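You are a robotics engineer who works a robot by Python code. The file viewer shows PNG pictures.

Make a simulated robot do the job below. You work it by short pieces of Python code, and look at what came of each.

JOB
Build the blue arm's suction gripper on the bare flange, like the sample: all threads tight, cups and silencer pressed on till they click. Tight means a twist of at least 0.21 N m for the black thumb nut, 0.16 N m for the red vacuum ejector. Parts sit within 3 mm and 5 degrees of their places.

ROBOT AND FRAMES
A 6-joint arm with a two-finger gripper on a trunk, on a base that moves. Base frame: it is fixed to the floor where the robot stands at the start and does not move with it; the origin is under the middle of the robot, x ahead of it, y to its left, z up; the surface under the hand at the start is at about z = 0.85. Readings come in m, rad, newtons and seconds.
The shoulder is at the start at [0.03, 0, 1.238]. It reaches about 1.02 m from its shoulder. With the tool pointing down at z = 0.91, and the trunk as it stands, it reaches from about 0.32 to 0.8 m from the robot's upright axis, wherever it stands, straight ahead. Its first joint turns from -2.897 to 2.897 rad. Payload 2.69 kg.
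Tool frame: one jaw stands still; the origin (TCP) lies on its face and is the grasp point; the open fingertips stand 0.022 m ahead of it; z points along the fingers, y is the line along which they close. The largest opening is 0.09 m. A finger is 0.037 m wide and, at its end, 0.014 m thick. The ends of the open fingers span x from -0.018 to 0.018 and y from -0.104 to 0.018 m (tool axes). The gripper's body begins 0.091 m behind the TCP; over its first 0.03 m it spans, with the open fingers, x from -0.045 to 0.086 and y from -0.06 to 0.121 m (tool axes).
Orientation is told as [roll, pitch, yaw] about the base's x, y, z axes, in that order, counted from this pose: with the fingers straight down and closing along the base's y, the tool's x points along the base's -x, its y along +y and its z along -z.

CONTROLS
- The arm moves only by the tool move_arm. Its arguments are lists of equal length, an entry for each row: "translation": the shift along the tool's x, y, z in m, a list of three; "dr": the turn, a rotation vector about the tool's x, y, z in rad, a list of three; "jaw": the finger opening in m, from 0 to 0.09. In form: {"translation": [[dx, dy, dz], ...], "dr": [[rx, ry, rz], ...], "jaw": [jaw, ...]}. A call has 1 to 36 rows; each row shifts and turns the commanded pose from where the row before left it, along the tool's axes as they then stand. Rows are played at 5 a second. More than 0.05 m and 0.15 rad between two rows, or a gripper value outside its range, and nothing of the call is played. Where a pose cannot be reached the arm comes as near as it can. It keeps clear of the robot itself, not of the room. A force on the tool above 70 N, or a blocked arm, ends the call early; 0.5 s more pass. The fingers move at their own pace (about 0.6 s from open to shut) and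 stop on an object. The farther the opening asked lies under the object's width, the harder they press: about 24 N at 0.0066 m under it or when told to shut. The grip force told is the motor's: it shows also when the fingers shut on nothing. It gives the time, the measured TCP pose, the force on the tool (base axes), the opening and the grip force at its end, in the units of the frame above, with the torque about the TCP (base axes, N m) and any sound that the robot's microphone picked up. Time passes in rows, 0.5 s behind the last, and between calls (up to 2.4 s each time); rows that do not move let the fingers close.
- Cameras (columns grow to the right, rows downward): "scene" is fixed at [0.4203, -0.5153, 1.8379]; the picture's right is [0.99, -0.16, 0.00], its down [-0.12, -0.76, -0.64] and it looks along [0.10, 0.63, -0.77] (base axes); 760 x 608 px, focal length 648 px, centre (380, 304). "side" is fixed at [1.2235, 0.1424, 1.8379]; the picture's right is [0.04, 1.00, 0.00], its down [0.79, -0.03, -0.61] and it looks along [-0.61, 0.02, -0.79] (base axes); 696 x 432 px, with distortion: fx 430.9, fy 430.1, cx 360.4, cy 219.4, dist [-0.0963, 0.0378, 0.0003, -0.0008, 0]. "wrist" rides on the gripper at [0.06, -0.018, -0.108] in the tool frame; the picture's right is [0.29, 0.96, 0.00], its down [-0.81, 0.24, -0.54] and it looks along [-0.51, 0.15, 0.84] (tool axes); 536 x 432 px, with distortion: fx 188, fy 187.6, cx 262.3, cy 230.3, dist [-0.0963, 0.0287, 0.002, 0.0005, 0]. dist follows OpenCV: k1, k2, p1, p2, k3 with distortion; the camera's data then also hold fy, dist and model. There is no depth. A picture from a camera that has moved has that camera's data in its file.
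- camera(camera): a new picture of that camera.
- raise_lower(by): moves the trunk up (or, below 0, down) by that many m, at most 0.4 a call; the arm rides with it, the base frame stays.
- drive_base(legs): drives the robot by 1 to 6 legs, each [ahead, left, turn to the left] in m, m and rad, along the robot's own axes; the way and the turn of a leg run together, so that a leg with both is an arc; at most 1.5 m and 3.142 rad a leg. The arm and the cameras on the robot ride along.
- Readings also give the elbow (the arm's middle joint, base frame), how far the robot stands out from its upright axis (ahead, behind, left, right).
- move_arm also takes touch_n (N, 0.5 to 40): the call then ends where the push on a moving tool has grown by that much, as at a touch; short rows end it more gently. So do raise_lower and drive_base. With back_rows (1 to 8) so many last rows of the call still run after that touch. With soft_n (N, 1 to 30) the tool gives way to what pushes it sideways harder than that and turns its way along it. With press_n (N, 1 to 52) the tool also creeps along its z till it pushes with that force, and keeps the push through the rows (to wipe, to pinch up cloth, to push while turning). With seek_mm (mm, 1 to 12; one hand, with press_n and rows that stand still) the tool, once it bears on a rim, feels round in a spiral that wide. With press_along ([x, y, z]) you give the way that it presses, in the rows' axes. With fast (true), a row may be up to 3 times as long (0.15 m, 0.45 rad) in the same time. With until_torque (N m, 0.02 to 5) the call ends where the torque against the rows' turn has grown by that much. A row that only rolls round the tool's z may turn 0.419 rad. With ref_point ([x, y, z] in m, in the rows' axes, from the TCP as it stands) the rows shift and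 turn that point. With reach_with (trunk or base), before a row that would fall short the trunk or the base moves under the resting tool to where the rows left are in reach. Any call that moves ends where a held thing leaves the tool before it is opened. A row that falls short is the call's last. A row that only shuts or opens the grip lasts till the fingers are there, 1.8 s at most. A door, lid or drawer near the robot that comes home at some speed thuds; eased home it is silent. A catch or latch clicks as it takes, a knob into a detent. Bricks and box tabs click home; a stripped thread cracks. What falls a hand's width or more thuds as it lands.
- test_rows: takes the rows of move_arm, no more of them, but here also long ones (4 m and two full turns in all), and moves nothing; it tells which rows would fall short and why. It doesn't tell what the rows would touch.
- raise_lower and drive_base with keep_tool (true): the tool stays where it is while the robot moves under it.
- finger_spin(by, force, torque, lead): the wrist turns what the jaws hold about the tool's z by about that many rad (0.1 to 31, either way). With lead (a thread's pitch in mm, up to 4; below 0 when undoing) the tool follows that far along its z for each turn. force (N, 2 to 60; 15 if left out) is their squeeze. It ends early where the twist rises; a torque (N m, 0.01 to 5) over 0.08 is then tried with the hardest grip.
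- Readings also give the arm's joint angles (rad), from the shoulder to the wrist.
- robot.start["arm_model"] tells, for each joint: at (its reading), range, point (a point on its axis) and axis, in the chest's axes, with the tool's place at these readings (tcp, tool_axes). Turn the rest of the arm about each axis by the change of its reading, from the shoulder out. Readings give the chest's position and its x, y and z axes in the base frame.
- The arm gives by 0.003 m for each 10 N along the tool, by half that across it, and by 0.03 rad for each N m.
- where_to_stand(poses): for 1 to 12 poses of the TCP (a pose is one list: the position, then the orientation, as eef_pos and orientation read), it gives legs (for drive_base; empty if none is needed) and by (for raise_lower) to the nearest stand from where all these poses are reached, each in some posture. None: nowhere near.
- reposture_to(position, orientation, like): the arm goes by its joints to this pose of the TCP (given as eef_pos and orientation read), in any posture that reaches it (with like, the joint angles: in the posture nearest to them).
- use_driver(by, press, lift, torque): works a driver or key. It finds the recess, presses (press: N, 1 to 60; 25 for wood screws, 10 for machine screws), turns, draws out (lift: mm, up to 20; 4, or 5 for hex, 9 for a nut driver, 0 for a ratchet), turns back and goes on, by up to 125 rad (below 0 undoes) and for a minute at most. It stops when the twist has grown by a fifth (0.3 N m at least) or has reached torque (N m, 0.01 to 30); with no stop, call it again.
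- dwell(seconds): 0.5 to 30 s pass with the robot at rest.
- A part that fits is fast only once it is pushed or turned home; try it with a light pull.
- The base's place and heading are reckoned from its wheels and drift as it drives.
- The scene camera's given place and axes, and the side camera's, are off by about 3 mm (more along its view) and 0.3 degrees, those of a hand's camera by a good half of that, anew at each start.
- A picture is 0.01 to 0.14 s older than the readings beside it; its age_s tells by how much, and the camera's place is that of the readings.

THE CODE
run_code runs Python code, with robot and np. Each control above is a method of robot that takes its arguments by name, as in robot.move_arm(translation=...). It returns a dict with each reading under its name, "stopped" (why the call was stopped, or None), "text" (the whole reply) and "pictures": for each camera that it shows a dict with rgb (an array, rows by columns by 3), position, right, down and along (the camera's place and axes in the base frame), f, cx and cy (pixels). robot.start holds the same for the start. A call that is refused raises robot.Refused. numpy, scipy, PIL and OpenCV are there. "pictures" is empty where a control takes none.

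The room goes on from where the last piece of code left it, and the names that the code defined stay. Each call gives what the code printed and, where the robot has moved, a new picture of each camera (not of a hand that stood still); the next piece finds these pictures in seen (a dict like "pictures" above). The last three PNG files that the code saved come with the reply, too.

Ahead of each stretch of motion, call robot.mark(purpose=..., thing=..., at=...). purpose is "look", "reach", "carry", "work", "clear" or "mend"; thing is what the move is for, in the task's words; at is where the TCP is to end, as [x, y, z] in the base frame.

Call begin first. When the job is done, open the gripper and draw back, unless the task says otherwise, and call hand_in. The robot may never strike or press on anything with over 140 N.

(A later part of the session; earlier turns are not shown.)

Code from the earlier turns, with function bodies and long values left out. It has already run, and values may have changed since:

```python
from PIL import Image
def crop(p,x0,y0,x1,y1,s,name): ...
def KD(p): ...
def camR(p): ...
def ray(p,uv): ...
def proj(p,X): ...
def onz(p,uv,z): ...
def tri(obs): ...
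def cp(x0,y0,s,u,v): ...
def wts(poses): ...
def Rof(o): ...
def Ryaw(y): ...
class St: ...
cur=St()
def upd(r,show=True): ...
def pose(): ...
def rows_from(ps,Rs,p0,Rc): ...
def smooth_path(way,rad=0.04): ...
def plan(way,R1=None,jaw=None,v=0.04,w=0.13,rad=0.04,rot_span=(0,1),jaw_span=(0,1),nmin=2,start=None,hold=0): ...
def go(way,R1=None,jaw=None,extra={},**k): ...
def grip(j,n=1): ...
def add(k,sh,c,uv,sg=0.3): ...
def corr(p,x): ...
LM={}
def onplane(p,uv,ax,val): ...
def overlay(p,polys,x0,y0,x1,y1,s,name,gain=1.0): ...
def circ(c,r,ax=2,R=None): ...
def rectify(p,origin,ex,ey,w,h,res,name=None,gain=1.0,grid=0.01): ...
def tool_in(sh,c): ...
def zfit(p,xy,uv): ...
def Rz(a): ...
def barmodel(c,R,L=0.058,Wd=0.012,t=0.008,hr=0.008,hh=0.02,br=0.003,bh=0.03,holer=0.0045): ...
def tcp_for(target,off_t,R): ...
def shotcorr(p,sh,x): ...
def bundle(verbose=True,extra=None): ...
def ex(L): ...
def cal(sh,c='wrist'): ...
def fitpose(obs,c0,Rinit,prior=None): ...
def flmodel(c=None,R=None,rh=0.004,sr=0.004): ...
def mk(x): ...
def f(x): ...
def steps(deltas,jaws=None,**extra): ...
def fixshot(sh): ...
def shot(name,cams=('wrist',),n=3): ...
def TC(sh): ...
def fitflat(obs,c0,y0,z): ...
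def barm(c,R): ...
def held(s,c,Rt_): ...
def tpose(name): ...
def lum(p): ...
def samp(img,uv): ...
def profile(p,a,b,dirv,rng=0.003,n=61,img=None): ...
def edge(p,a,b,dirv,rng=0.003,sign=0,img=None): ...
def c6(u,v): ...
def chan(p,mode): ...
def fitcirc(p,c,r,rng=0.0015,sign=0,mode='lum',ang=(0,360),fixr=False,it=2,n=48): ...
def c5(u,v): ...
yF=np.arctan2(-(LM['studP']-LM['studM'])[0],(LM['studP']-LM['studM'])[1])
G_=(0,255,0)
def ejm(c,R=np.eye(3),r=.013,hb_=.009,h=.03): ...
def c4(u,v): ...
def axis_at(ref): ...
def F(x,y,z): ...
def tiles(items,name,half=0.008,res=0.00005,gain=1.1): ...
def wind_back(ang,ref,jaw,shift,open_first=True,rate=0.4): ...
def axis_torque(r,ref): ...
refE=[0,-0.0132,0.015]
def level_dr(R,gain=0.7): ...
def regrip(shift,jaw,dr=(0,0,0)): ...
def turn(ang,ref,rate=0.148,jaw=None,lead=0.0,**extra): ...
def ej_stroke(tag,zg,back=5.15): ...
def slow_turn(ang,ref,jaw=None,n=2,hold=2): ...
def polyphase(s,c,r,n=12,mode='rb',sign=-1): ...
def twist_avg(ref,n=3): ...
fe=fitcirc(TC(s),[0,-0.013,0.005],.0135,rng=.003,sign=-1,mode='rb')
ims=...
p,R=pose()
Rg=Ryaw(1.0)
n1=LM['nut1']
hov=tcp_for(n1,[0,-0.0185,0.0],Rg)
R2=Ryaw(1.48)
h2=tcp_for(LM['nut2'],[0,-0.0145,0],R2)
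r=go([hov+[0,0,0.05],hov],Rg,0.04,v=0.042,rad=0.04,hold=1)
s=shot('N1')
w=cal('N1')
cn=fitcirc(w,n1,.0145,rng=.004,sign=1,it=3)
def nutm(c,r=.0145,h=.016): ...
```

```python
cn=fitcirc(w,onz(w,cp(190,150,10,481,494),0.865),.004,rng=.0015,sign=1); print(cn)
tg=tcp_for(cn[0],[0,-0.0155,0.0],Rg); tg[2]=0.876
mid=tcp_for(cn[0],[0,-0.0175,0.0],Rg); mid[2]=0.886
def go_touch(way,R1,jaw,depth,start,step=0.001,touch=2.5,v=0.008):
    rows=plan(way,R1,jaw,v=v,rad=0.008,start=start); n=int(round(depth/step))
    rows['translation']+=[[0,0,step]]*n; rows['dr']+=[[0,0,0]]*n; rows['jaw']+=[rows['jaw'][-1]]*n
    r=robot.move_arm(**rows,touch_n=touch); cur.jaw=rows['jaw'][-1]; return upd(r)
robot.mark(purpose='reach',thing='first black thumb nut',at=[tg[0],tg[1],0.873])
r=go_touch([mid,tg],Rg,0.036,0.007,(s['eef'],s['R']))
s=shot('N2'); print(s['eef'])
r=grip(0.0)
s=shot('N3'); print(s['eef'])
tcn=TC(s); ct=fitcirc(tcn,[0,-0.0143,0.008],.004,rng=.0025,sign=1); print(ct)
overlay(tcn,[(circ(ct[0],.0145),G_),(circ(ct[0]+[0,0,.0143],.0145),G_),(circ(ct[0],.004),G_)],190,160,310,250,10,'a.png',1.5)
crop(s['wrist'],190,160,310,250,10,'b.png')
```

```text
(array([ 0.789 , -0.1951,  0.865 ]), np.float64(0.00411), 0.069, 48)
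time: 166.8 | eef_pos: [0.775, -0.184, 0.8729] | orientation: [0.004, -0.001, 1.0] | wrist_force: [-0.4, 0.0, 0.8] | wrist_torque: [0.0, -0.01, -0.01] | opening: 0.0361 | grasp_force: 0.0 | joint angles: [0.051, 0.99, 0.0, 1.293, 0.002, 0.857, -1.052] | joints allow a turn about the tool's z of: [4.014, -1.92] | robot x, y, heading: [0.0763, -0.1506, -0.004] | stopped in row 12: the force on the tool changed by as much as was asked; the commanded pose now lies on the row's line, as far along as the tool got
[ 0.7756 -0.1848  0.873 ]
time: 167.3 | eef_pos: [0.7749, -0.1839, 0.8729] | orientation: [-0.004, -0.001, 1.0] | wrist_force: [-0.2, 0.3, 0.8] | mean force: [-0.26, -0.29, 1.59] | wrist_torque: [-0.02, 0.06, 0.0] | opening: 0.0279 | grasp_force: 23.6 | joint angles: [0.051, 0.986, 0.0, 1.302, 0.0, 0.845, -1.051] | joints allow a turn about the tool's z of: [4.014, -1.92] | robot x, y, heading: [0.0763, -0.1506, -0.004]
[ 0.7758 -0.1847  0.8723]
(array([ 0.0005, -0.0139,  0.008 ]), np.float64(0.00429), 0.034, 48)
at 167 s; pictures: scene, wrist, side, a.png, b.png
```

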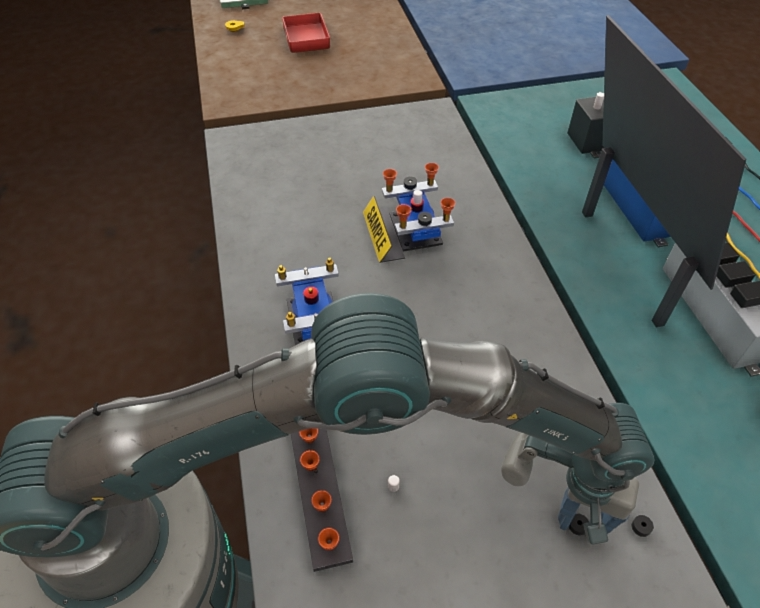

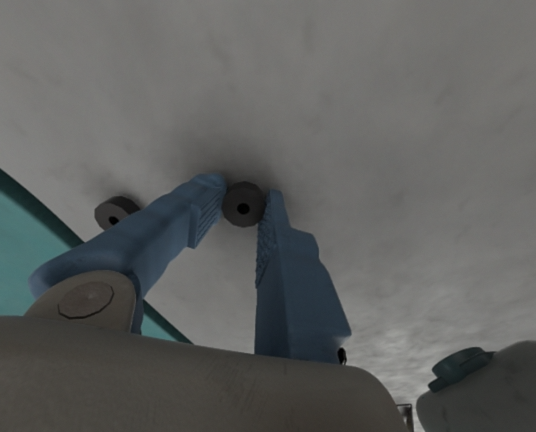

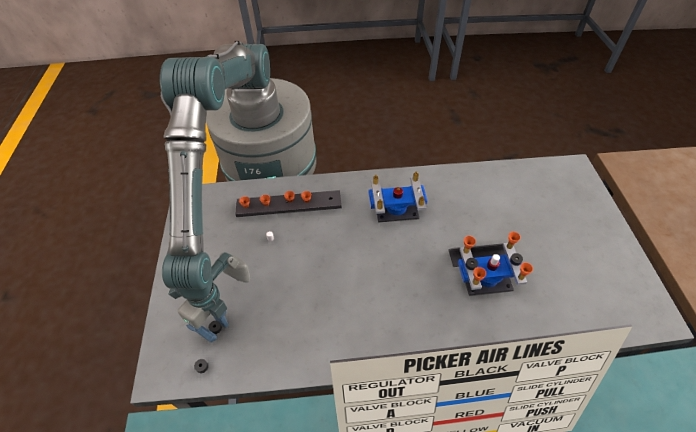

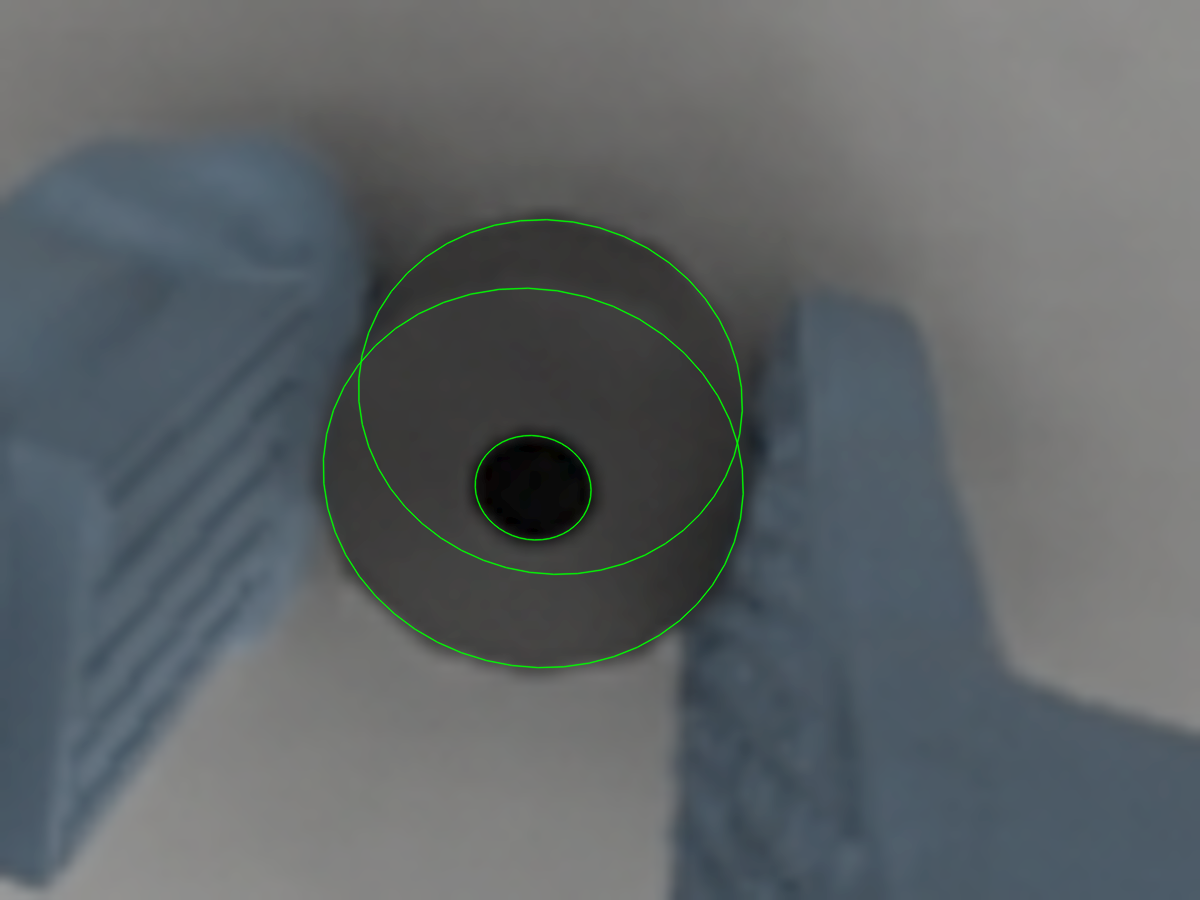

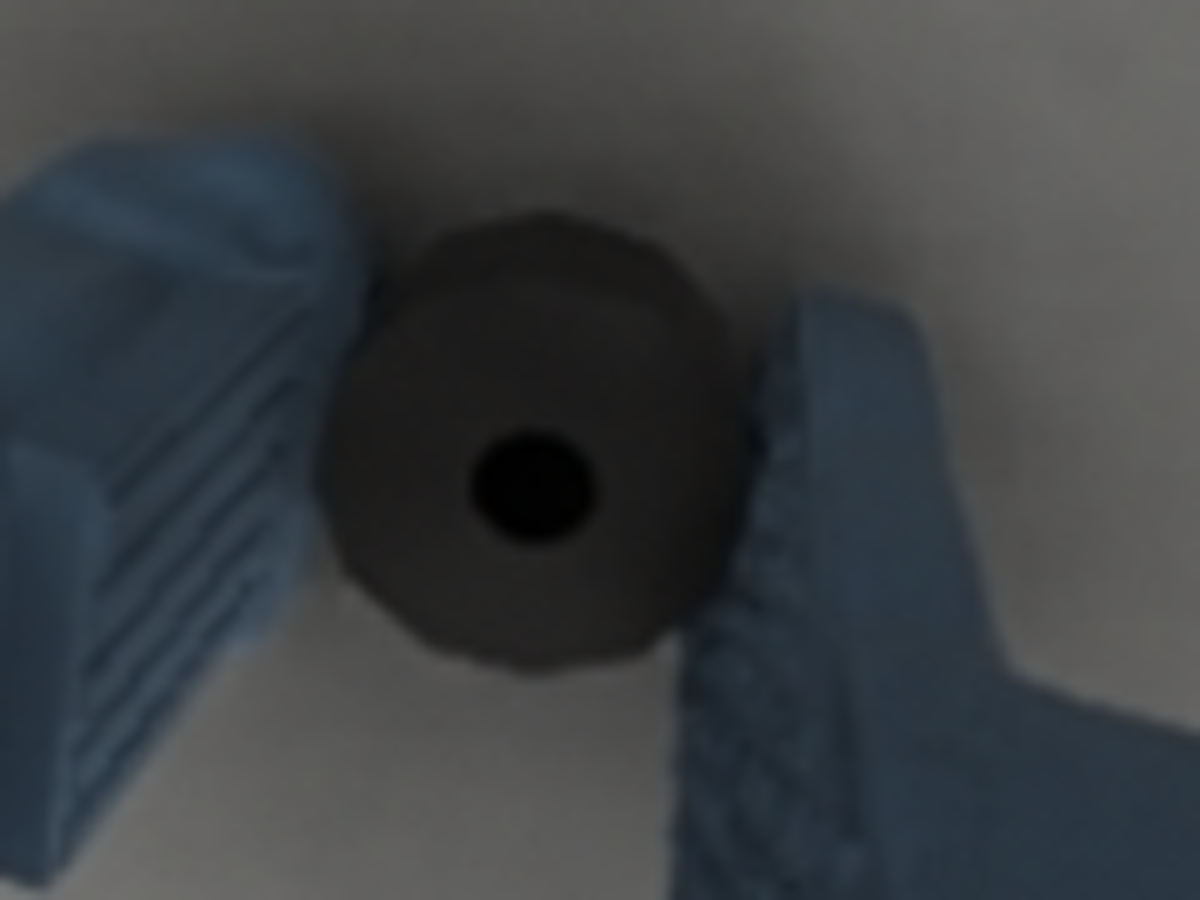

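```python
DR=np.array([0.0025,0.0003,0])
Rp=Ryaw(yF+0.9); t=tcp_for(LM['studM']+DR,[ct[0][0],ct[0][1],0],Rp); t[2]=0.963
robot.mark(purpose='carry',thing='first black thumb nut',at=t.tolist())
r=steps([[0,0,0.004],[0,0,0.008],[0,0,0.004]])
s=shot('N4'); c2=fitcirc(TC(s),ct[0],.004,rng=.0025,sign=1); print(c2)
if r['opening']>0.027 and np.abs(c2[0]-ct[0]).max()<0.0008:
    p=s['eef']; u=(t-p); u[2]=0; u/=np.linalg.norm(u)
    a=t-u*0.09; a[2]=0.992
    r=go([a,[t[0],t[1],0.992],t],Rp,v=0.032,rad=0.03,start=(s['eef'],s['R']),hold=1); print(t)
    s=shot('N5'); c2=fitcirc(TC(s),ct[0],.004,rng=.0025,sign=1); print(c2)
    LM['ejb']=np.array([*LM['hole'][:2],0.9398])
    overlay(cal(s),[(circ(LM[k]+DR,.003),G_) for k in('studM','studP','bMn','bMf','bPn','bPf','ejb')],110,90,440,310,4,'a.png',1.2)
```

```text
time: 168.3 | eef_pos: [0.7759, -0.184, 0.8882] | orientation: [-0.006, -0.003, 1.0] | wrist_force: [0.2, -0.1, -0.1] | wrist_torque: [0.01, 0.01, -0.02] | opening: 0.0279 | grasp_force: 24.0 | joint angles: [0.051, 0.962, 0.0, 1.302, 0.002, 0.867, -1.052] | joints allow a turn about the tool's z of: [4.014, -1.92] | robot x, y, heading: [0.0763, -0.1506, -0.004]
(array([ 0.0005, -0.0138,  0.008 ]), np.float64(0.00427), 0.014, 48)
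time: 174.2 | eef_pos: [0.4165, 0.229, 0.9644] | orientation: [0.003, 0.005, 0.974] | wrist_force: [0.0, -0.4, 0.0] | wrist_torque: [0.02, 0.0, 0.0] | opening: 0.0279 | grasp_force: 24.6 | joint angles: [-0.881, 0.501, 0.0, 1.981, 0.002, 0.663, -0.096] | joints allow a turn about the tool's z of: [2.967, -2.793] | robot x, y, heading: [0.0763, -0.1506, -0.004]
[0.4179 0.2284 0.963 ]
(array([ 0.0005, -0.0138,  0.008 ]), np.float64(0.00426), 0.063, 48)
at 174 s; pictures: scene, wrist, side, a.png
```

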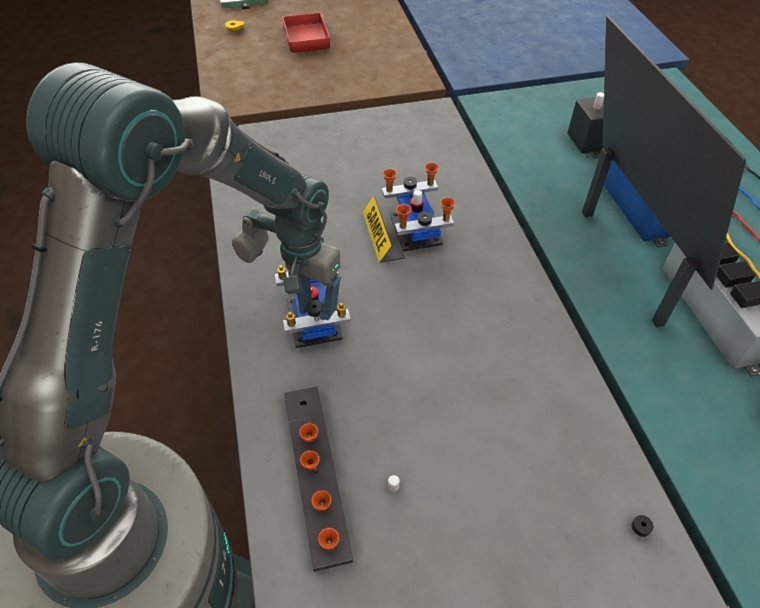

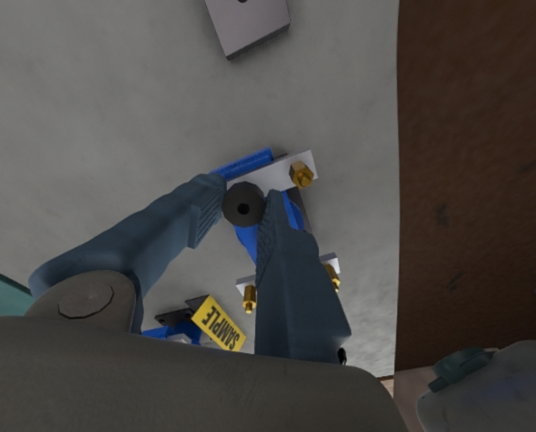

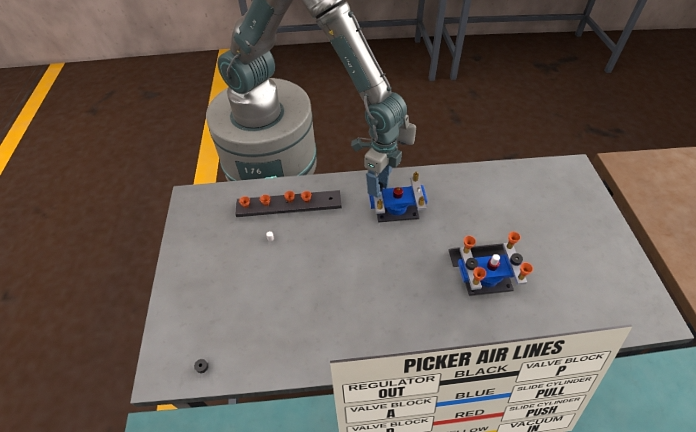

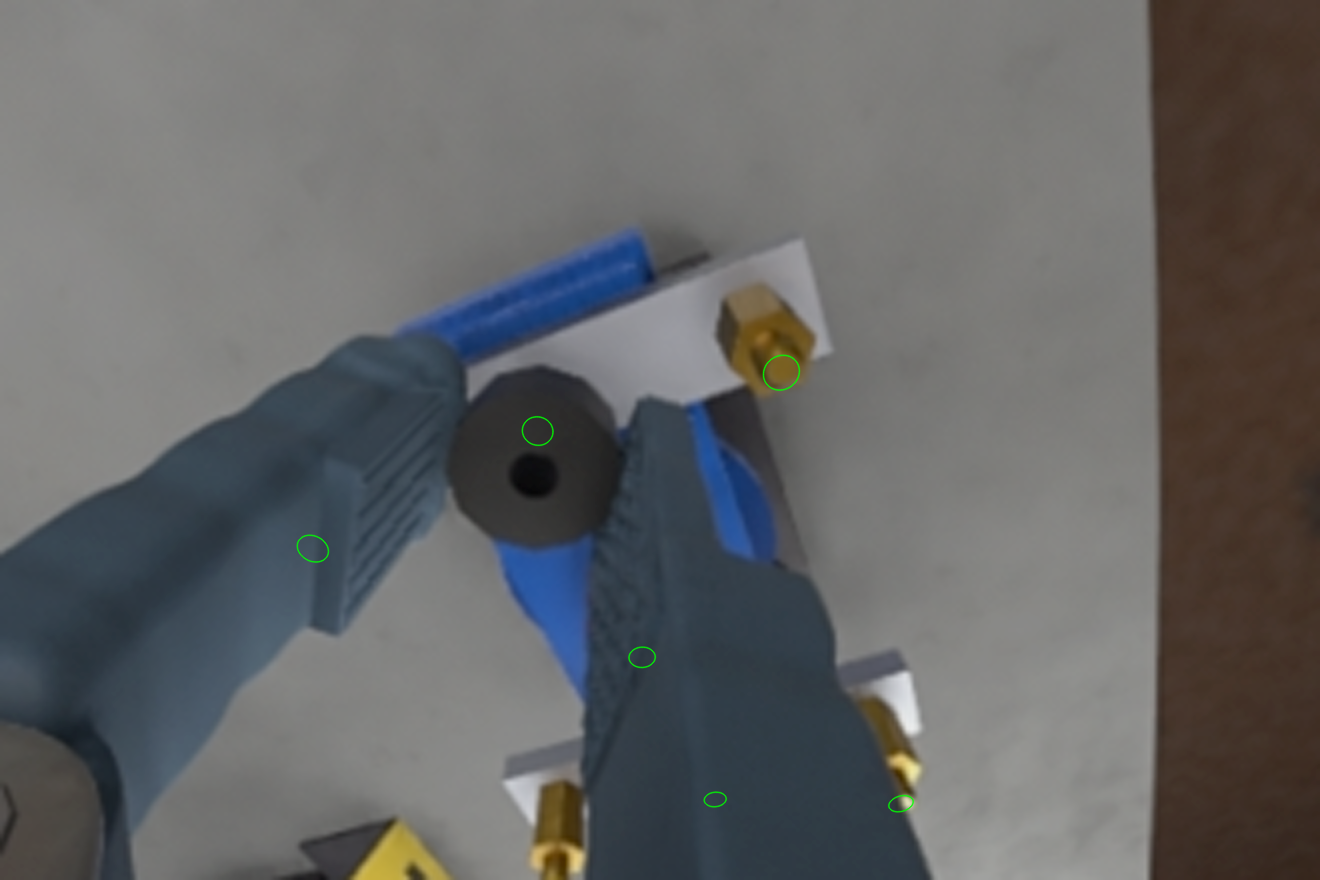

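```python
VIS={'E4':['bMf','bPf'],'E5':['studM','studP','bMf','bPf'],'E6':['studM','bMn','bMf'],'E7':['bMn','bPn'],'E8':['studM','studP','bMf','bPf'],'E9':['studP','bPf','bPn'],'E12b':['studP','bPf','bPn'],'E13b':['studM','bMn','bMf'],'E16':['studM','bMn','bMf','bPn'],'pre':['studM','bMn','bMf','bPn']}
it=[];FIT={}
for nm,ks in VIS.items():
    w_=cal(nm)
    for k in ks:
        f_=fitcirc(w_,LM[k],.003,rng=.0018,fixr=True,sign=(-1 if k[0]=='b' else 0),mode=('r' if k[0]=='b' else 'lum'),it=3); FIT[nm,k]=f_; print(len(it),nm,k,f_); it.append((w_,f_[0],.003))
tiles(it[:16],'a.png',half=.007); tiles(it[16:],'b.png',half=.007)
```

```text
0 E4 bMf (array([0.4722, 0.2233, 0.9522]), 0.003, 0.166, 48)
1 E4 bPf (array([0.464 , 0.3386, 0.9522]), 0.003, 0.208, 44)
2 E5 studM (array([0.4268, 0.2194, 0.9358]), 0.003, 0.449, 37)
3 E5 studP (array([0.4185, 0.3351, 0.9358]), 0.003, 0.191, 40)
4 E5 bMf (array([0.4727, 0.2234, 0.9522]), 0.003, 0.153, 48)
5 E5 bPf (array([0.4644, 0.3375, 0.9522]), 0.003, 0.212, 48)
6 E6 studM (array([0.4266, 0.2198, 0.9358]), 0.003, 0.089, 34)
7 E6 bMn (array([0.3817, 0.2171, 0.9522]), 0.003, 0.105, 47)
8 E6 bMf (array([0.4739, 0.2227, 0.9522]), 0.003, 0.098, 47)
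9 E7 bMn (array([0.3819, 0.2169, 0.9522]), 0.003, 0.099, 48)
10 E7 bPn (array([0.3731, 0.3329, 0.9522]), 0.003, 0.135, 48)
11 E8 studM (array([0.4262, 0.22  , 0.9358]), 0.003, 1.015, 44)
12 E8 studP (array([0.4183, 0.3355, 0.9358]), 0.003, 0.371, 43)
13 E8 bMf (array([0.4724, 0.2232, 0.9522]), 0.003, 0.178, 48)
14 E8 bPf (array([0.4643, 0.338 , 0.9522]), 0.003, 0.175, 48)
15 E9 studP (array([0.4194, 0.3349, 0.9358]), 0.003, 0.436, 45)
16 E9 bPf (array([0.4669, 0.337 , 0.9522]), 0.003, 0.079, 20)
17 E9 bPn (array([0.3749, 0.3333, 0.9522]), 0.003, 0.127, 42)
18 E12b studP (array([0.4181, 0.3355, 0.9358]), 0.003, 0.456, 47)
19 E12b bPf (array([0.4652, 0.3378, 0.9522]), 0.003, 0.099, 48)
20 E12b bPn (array([0.3741, 0.3324, 0.9522]), 0.003, 0.086, 38)
21 E13b studM (array([0.4265, 0.2209, 0.9358]), 0.003, 0.087, 48)
22 E13b bMn (array([0.3816, 0.2178, 0.9522]), 0.003, 0.09, 48)
23 E13b bMf (array([0.4734, 0.2243, 0.9522]), 0.003, 0.135, 48)
24 E16 studM (array([0.4264, 0.2205, 0.9358]), 0.003, 0.088, 36)
25 E16 bMn (array([0.3813, 0.2174, 0.9522]), 0.003, 0.088, 48)
26 E16 bMf (array([0.4736, 0.2239, 0.9522]), 0.003, 0.136, 48)
27 E16 bPn (array([0.3727, 0.3341, 0.9522]), 0.003, 0.104, 48)
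28 pre studM (array([0.4267, 0.22  , 0.9358]), 0.003, 0.227, 48)
29 pre bMn (array([0.3817, 0.2171, 0.9522]), 0.003, 0.176, 48)
30 pre bMf (array([0.4736, 0.2236, 0.9522]), 0.003, 0.182, 48)
31 pre bPn (array([0.3732, 0.3329, 0.9522]), 0.003, 0.174, 48)
at 174 s; pictures: a.png, b.png
```

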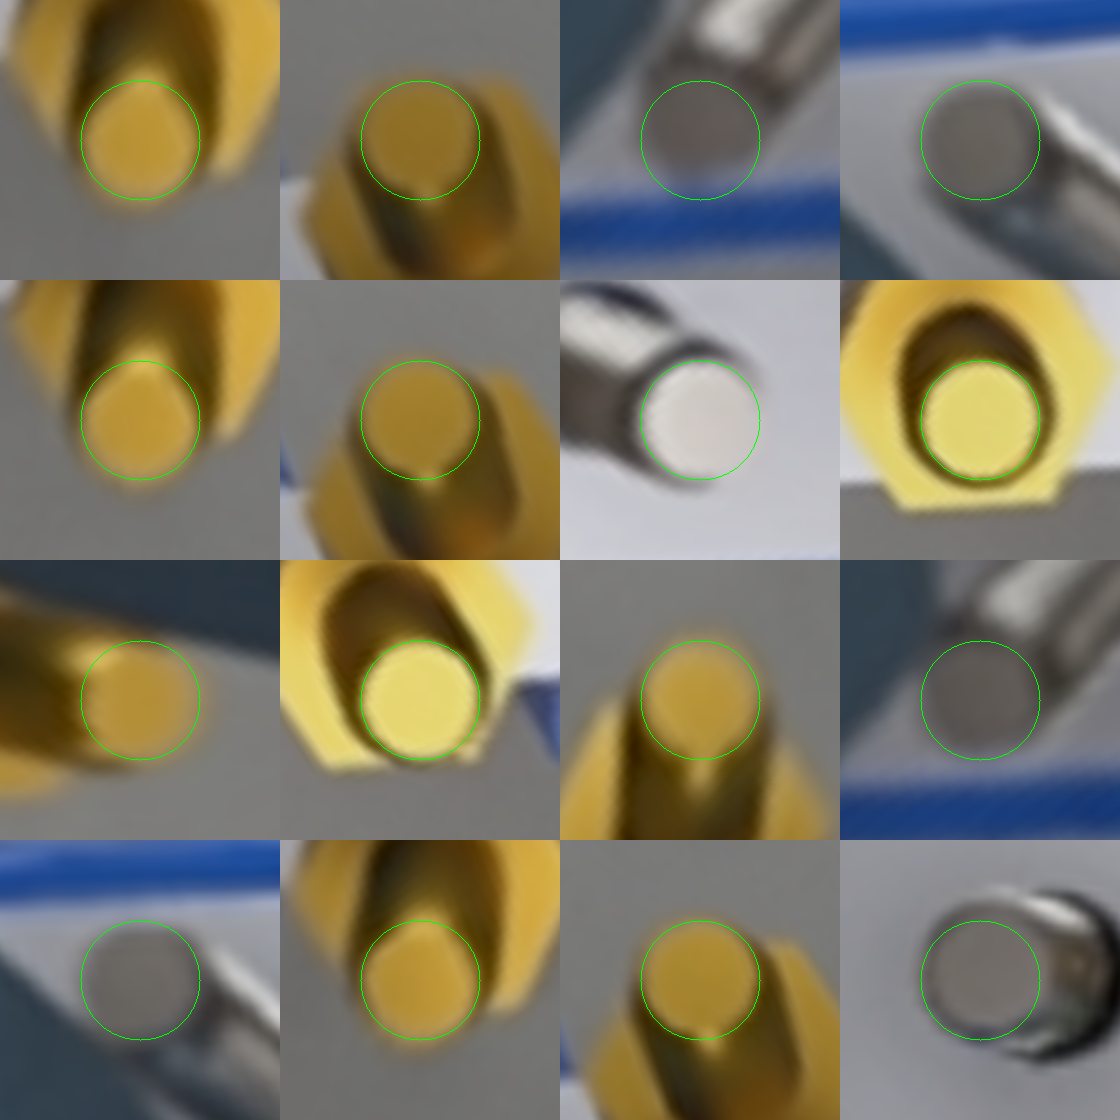

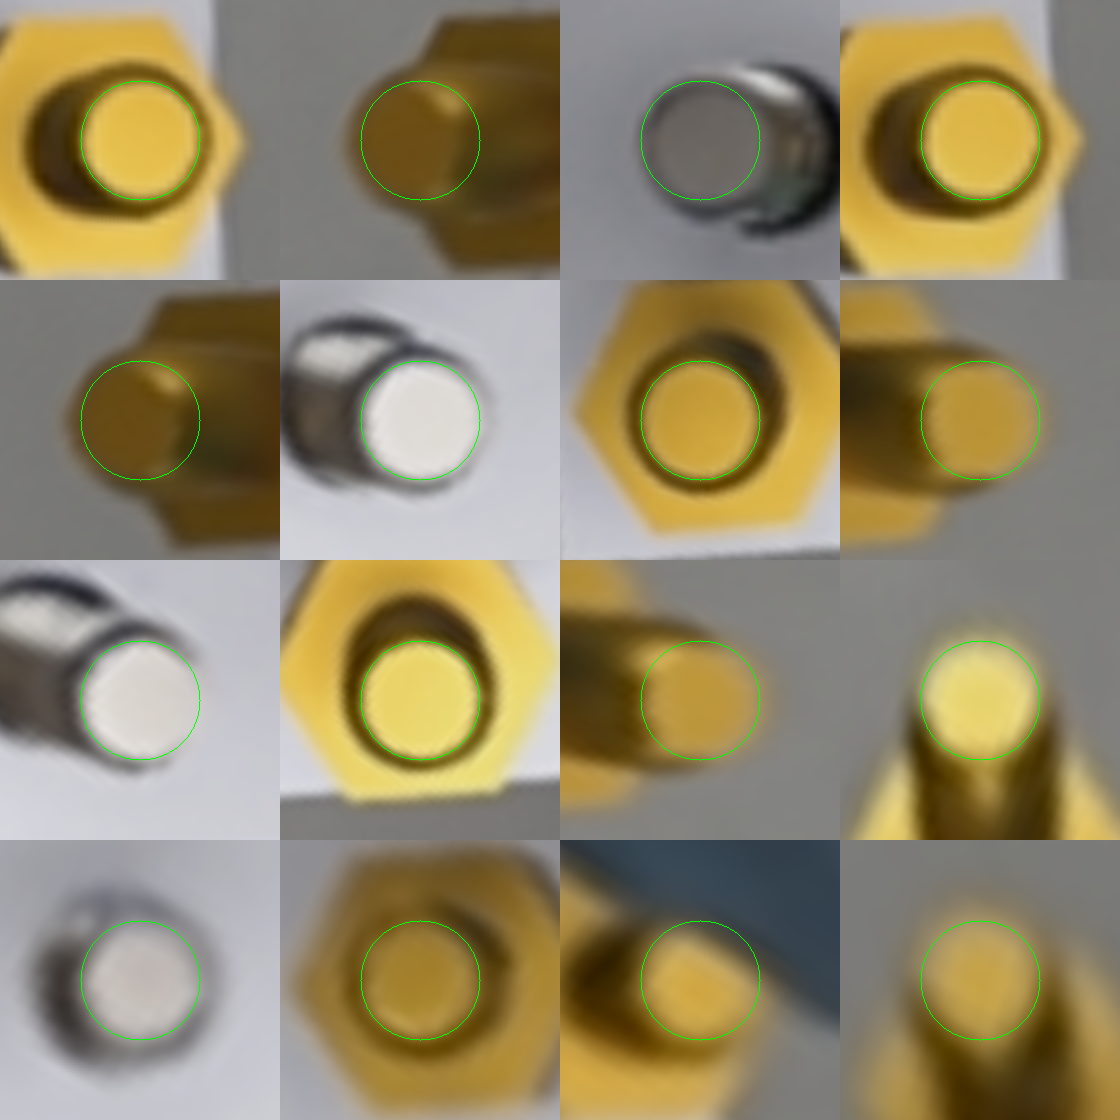

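```python
for (nm,k),f_ in FIT.items():
    if f_[2]<0.3 and (nm,k) not in(('E9','bPn'),('E12b','bPn'),('pre','bMf')): add(k,nm,'wrist',proj(cal(nm),f_[0])[0],.35)
def ex2(L): return np.r_[ex(L),[(L[k][2]-L['bMn'][2])/.0001 for k in('bMf','bPn','bPf')],(np.linalg.norm(L['bMf']-L['bMn'])-np.linalg.norm(L['bPf']-L['bPn']))/.00005]
bundle(['hole','studM','studP','bMn','bMf','bPn','bPf','cup1','cup2','cup3','cup4','sil'],ex2)
w=cal('N5'); fb=fitcirc(w,LM['bMn']+DR,.003,rng=.0015,fixr=True,sign=-1,mode='r',it=3); print(fb)
tiles([(w,fb[0],.003)],'a.png')
stud=fb[0]+LM['studM']-LM['bMn']
ct=fitcirc(TC('N5'),[0.0005,-0.0138,0.0082],.004,rng=.0025,sign=1); nb=s['eef']+s['R']@(ct[0]+[0,0,.014])
print(ct,stud,nb,stud-nb)
```

```text
cost 58.07711639078183 244
scene [ 0.0008  0.0002 -0.0026  0.0005 -0.0013  0.0023 -0.255 ] [0.0016 0.0016 0.0018 0.0012 0.0013 0.0015 0.2468]
side [-0.0003  0.0004  0.0031  0.0017 -0.0002  0.0003 -0.2743] [0.0017 0.0017 0.0017 0.0015 0.0014 0.0013 0.2449]
wrist [-0.0001  0.001  -0.0006  0.0018  0.0016 -0.0011 -0.1302] [0.0003 0.0005 0.0006 0.0014 0.0012 0.0012 0.1864]
A10 [ 0.     -0.0001  0.0002  0.0001 -0.0002  0.0006]
A2 [ 0.0001  0.0001  0.0003 -0.0001  0.0002 -0.0002]
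A5 [ 0.0002  0.0005 -0.0001  0.0007  0.0003 -0.0003]
A9 [-0.0002  0.0004  0.      0.001   0.     -0.    ]
B1 [-0.0001 -0.0002 -0.0001 -0.0002  0.0003 -0.0004]
B3 [ 0.0004  0.0001 -0.0003  0.0014 -0.0008  0.001 ]
B4 [ 0.      0.0001  0.      0.0002 -0.      0.0002]
E1 [-0.      0.0001  0.     -0.0001 -0.0003 -0.0006]
E12b [-0.0002 -0.0002 -0.0001 -0.     -0.      0.0001]
E13b [ 0.     -0.0006  0.0001 -0.0004 -0.0002 -0.0008]
E16 [ 0.0004 -0.0002 -0.0002 -0.0001 -0.     -0.0009]
E2 [-0.0002 -0.0003  0.0001 -0.0002  0.0001 -0.0003]
E4 [ 0.0003 -0.0004 -0.0001  0.      0.0005 -0.0006]
E5 [ 0.0001 -0.      0.0006 -0.     -0.0005  0.0001]
E6 [-0.0002  0.0003 -0.      0.0001  0.0006  0.0028]
E7 [ 0.0001  0.0002  0.0001  0.0003  0.0002 -0.0019]
E8 [ 0.0002 -0.0001  0.0002  0.0001 -0.0001  0.0006]
E9 [-0.0016  0.0004 -0.0002 -0.0004 -0.0001  0.0015]
F4 [-0.0002 -0.0001 -0.     -0.0002  0.0003  0.0005]
hovA [-0.0003  0.0001 -0.0002  0.      0.0005 -0.0012]
pre [-0.      0.0002  0.      0.0002  0.0001 -0.0005]
start [ 0.0002 -0.0003 -0.0001 -0.0006 -0.0015 -0.0007]
hole [0.4224 0.2777 0.9116] [0.0002 0.0002 0.0007]
studM [0.4267 0.2202 0.9356] [0.0002 0.0002 0.0008]
studP [0.4181 0.3353 0.9356] [0.0002 0.0002 0.0008]
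bMn [0.3818 0.2174 0.9532] [0.0002 0.0002 0.0008]
bMf [0.4727 0.2237 0.9532] [0.0002 0.0002 0.0008]
bPn [0.3735 0.3324 0.9532] [0.0003 0.0004 0.0008]
bPf [0.4645 0.3375 0.9532] [0.0002 0.0003 0.0008]
cup1 [0.3909 0.0151 0.8872] [0.0004 0.0004 0.0013]
cup2 [ 0.3883 -0.0346  0.8879] [0.0004 0.0006 0.0011]
cup3 [ 0.3997 -0.1049  0.8877] [0.0007 0.0008 0.0012]
cup4 [ 0.4039 -0.1647  0.8875] [0.0009 0.0011 0.0021]
sil [ 0.5159 -0.0834  0.8714] [0.0007 0.0008 0.0014]
(array([0.3831, 0.2157, 0.9532]), 0.003, 0.283, 43)
(array([ 0.0004, -0.0139,  0.0082]), np.float64(0.00427), 0.101, 48) [0.4281 0.2184 0.9356] [0.4282 0.2203 0.942 ] [-0.0002 -0.0019 -0.0064]
at 174 s; pictures: a.png
```

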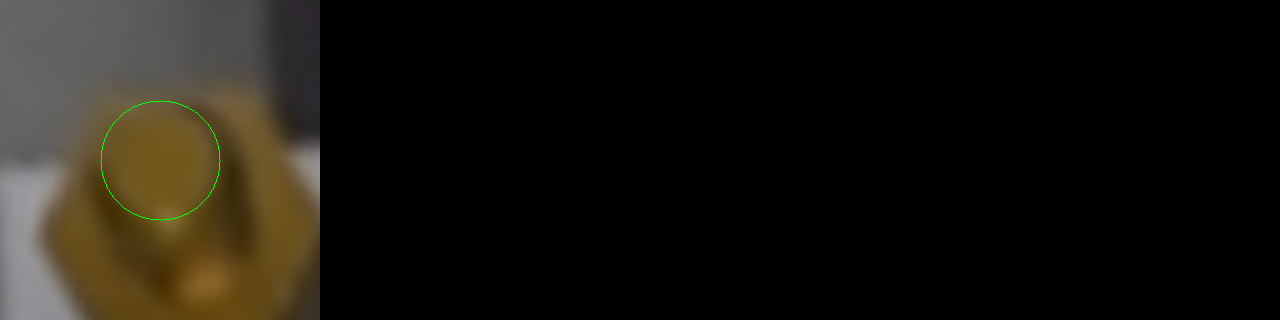

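```python
def barframe(b):
    n,f=LM['b'+b+'n'],LM['b'+b+'f']; c=(n+f)/2; c[2]=0.9219; return c,Rz(np.arctan2(f[1]-n[1],f[0]-n[0]))
def bar_edges(sh,b,off=np.zeros(3),rng=0.003):
    c,R=barframe(b); c=c+off; w_=cal(sh); B=lambda x,y:c+R@[x,y,0]
    return dict(end=edge(w_,B(-.059,-.010),B(-.059,.0),R[:,0],sign=1,rng=rng),side1=edge(w_,B(-.057,-.012),B(-.04,-.012),R[:,1],sign=1,rng=rng),side2=edge(w_,B(-.03,-.012),B(-.015,-.012),R[:,1],sign=1,rng=rng))
for nm in('E13b','E16','pre','N5'): print(nm,bar_edges(nm,'M',fb[0]-LM['bMn'] if nm=='N5' else np.zeros(3)))
```

```text
E13b {'end': (0.01, 9.62), 'side1': (-0.05, 11.94), 'side2': (-0.1, 18.03)}
E16 {'end': (-0.11, 12.2), 'side1': (-0.41, 8.52), 'side2': (-0.08, 18.31)}
pre {'end': (-0.13, 4.3), 'side1': (-0.17, 5.19), 'side2': (-0.26, 10.2)}
N5 {'end': (-0.28, 3.36), 'side1': (-0.09, 2.58), 'side2': (-0.12, 6.56)}
at 174 s; pictures: none, as the robot has not moved
```

```python
DR=fb[0]-LM['bMn']-[0.0002,0,0]; print(DR)
d=stud-nb-[0.0002,0,0]; d[2]=0
robot.mark(purpose='carry',thing='first black thumb nut',at=(s['eef']+d-[0,0,0.01]).tolist())
r=steps([d+[0,0,-0.002],[0,0,-0.0015]]+[[0,0,-0.001]]*12,touch_n=3.0)
s=shot('N6'); print(s['eef'],'nut bottom under stud top by',0.9356-(s['eef'][2]-0.0223))
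c2=fitcirc(TC(s),ct[0],.004,rng=.0025,sign=1); print(c2,bar_edges(s,'M',DR),s['eef']+s['R']@(c2[0]+[0,0,.014])-LM['studM']-DR)
crop(s['wrist'],190,140,330,250,8,'a.png')
```

```text
[ 0.0011 -0.0017  0.    ]
time: 176.2 | eef_pos: [0.4164, 0.2271, 0.9573] | orientation: [0.003, 0.005, 0.974] | wrist_force: [-0.2, -0.9, 1.4] | wrist_torque: [-0.03, -0.04, -0.04] | opening: 0.0279 | grasp_force: 24.2 | joint angles: [-0.878, 0.51, 0.0, 1.99, 0.0, 0.646, -0.099] | joints allow a turn about the tool's z of: [2.967, -2.793] | robot x, y, heading: [0.0763, -0.1506, -0.004] | stopped in row 7: the force on the tool changed by as much as was asked; the commanded pose now lies on the row's line, as far along as the tool got
[0.4169 0.2264 0.9581] nut bottom under stud top by -0.0002381819049156464
(array([ 0.0004, -0.0139,  0.0082]), np.float64(0.00428), 0.103, 48) {'end': (-0.12, 3.16), 'side1': (0.95, 2.59), 'side2': (0.87, 5.97)} [ 0.0001 -0.0003  0.0003]
at 176 s; pictures: scene, wrist, side, a.png
```

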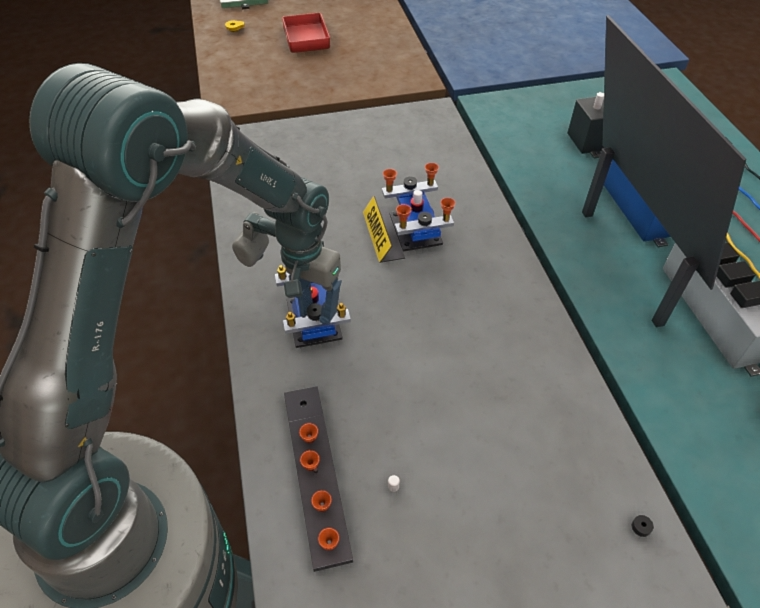

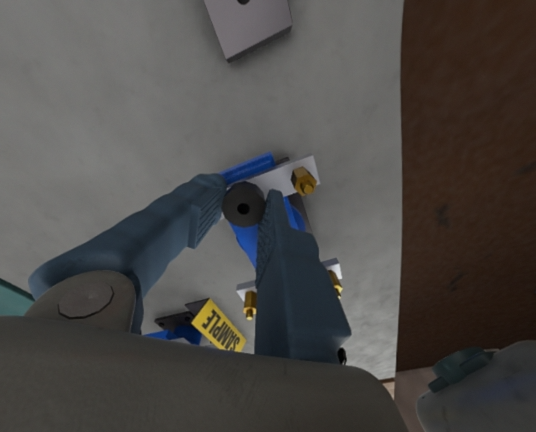

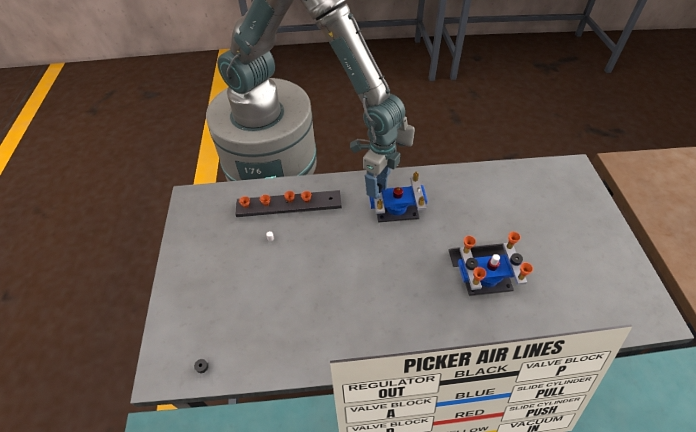

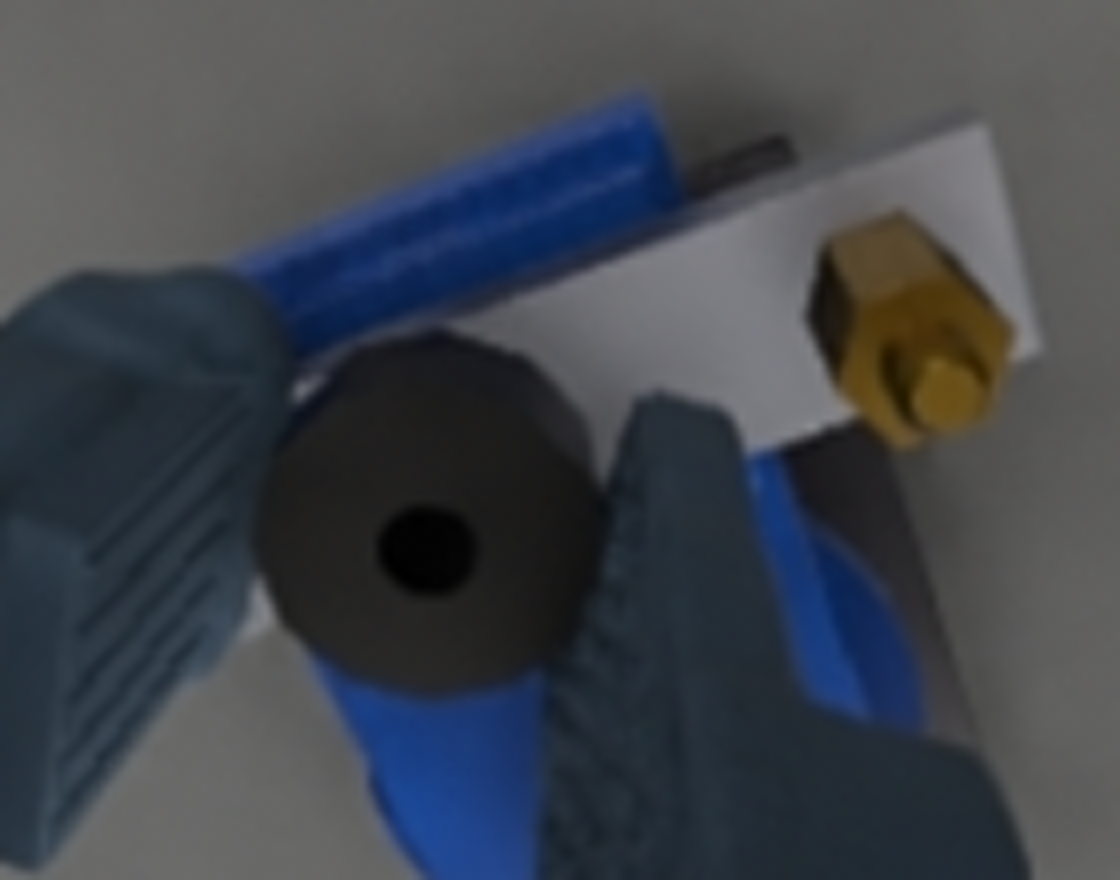

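```python
r=steps([[0,0.0005,0],[0,0.0005,0],[0,0.0003,0],[0,0,0],[0,0,0],[0,0,0]],press_n=3)
s=shot('N7'); print(s['eef'],'nut bottom under stud top by',0.9356-(s['eef'][2]-0.0223))
c2=fitcirc(TC(s),ct[0],.004,rng=.0025,sign=1); print(c2,bar_edges(s,'M',DR),s['eef']+s['R']@(c2[0]+[0,0,.014])-LM['studM']-DR)
```

```text
time: 177.6 | eef_pos: [0.4167, 0.2283, 0.9584] | orientation: [0.001, 0.005, 0.974] | wrist_force: [0.3, -0.6, 0.9] | mean force: [0.27, -0.08, 2.75] | wrist_torque: [-0.03, -0.01, 0.02] | opening: 0.0279 | grasp_force: 24.6 | joint angles: [-0.88, 0.511, 0.0, 1.986, 0.0, 0.648, -0.096] | joints allow a turn about the tool's z of: [2.967, -2.793] | robot x, y, heading: [0.0763, -0.1506, -0.004]
[0.4172 0.2281 0.9579] nut bottom under stud top by -4.378572789764945e-05
(array([ 0.0004, -0.0139,  0.0082]), np.float64(0.00426), 0.029, 48) {'end': (0.29, 3.69), 'side1': (1.28, 2.47), 'side2': (1.24, 6.49)} [0.0005 0.0014 0.0001]
at 178 s; pictures: scene, wrist, side
```

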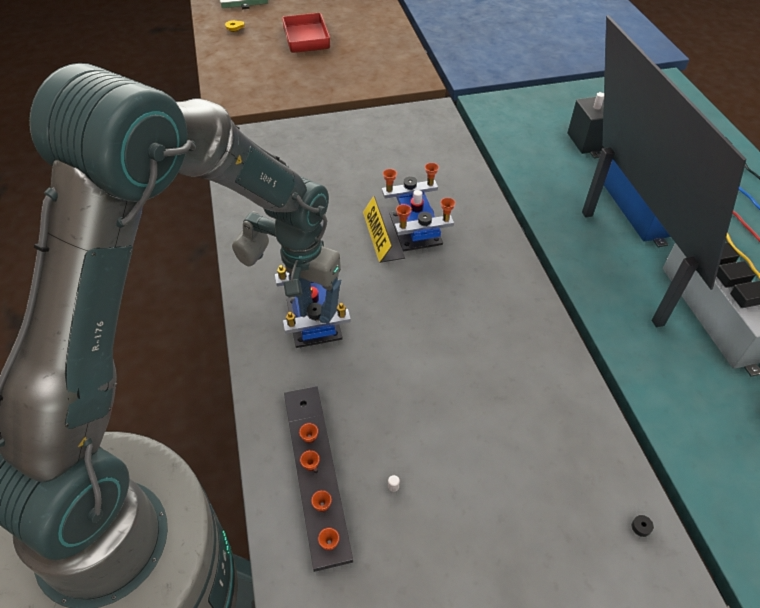

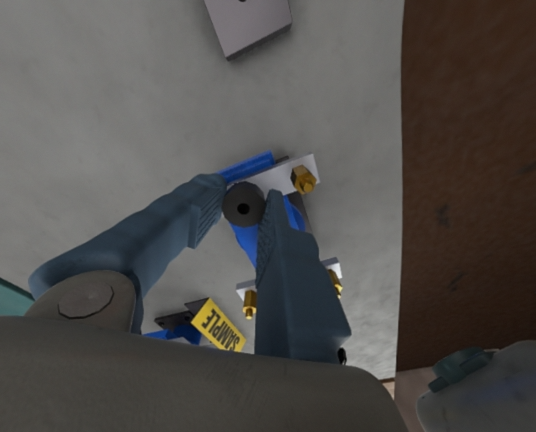

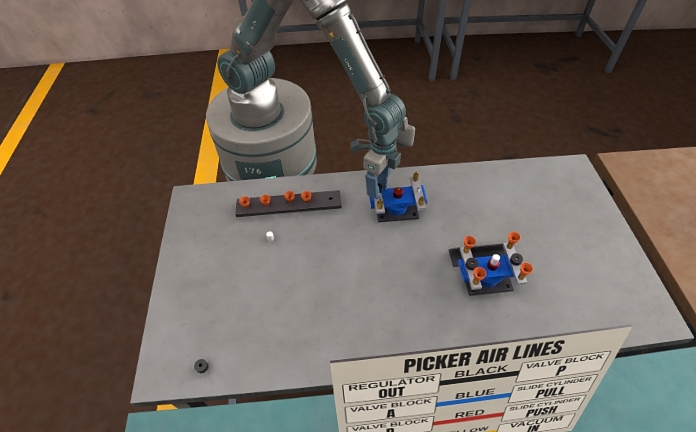

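```python
refN=[0.0003,-0.0140,0.015]
robot.mark(purpose='work',thing='first black thumb nut',at=(LM['studM']+DR+[0.01,0.009,0.021]).tolist())
r=turn(1.8,refN,press_n=4)
s=shot('N8'); print(s['eef'],'nut bottom under stud top by',0.9356-(s['eef'][2]-0.0223))
c2=fitcirc(TC(s),ct[0],.004,rng=.0025,sign=1); print(c2,s['eef']+s['R']@(c2[0]+[0,0,.014])-LM['studM'])
def barbs(sh,ks,off=None,rng=.002):
    w_=cal(sh); out={}
    for k in ks:
        f_=fitcirc(w_,LM[k]+(DR if off is None else off),.003,rng=rng,fixr=True,sign=-1,mode='r',it=3); out[k]=f_; print('  ',k,f_[0]-LM[k],f_[2:])
    tiles([(w_,f_[0],.003) for f_ in out.values()],'t.png'); return out
_=barbs(s,['bMn','bPn','bPf'])
```

```text
time: 180.8 | eef_pos: [0.438, 0.2294, 0.9586] | orientation: [-0.005, -0.004, -0.821] | wrist_force: [0.6, 0.3, 2.0] | wrist_torque: [0.01, -0.03, 0.02] | opening: 0.0279 | grasp_force: 23.5 | joint angles: [-0.85, 0.536, 0.0, 1.937, -0.005, 0.67, 1.676] | joints allow a turn about the tool's z of: [1.222, -4.538] | robot x, y, heading: [0.0763, -0.1506, -0.004]
[0.4383 0.2298 0.9583] nut bottom under stud top by -0.00041467835737074576
(array([ 0.0004, -0.0139,  0.0082]), np.float64(0.00428), 0.007, 48) [0.0011 0.0004 0.0006]
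   bMn [ 0.0012 -0.0006  0.    ] (0.196, 48)
   bPn [ 0.0011 -0.0017  0.    ] (0.418, 29)
   bPf [ 0.0007 -0.0012  0.    ] (0.153, 34)
at 181 s; pictures: scene, wrist, side, t.png
```

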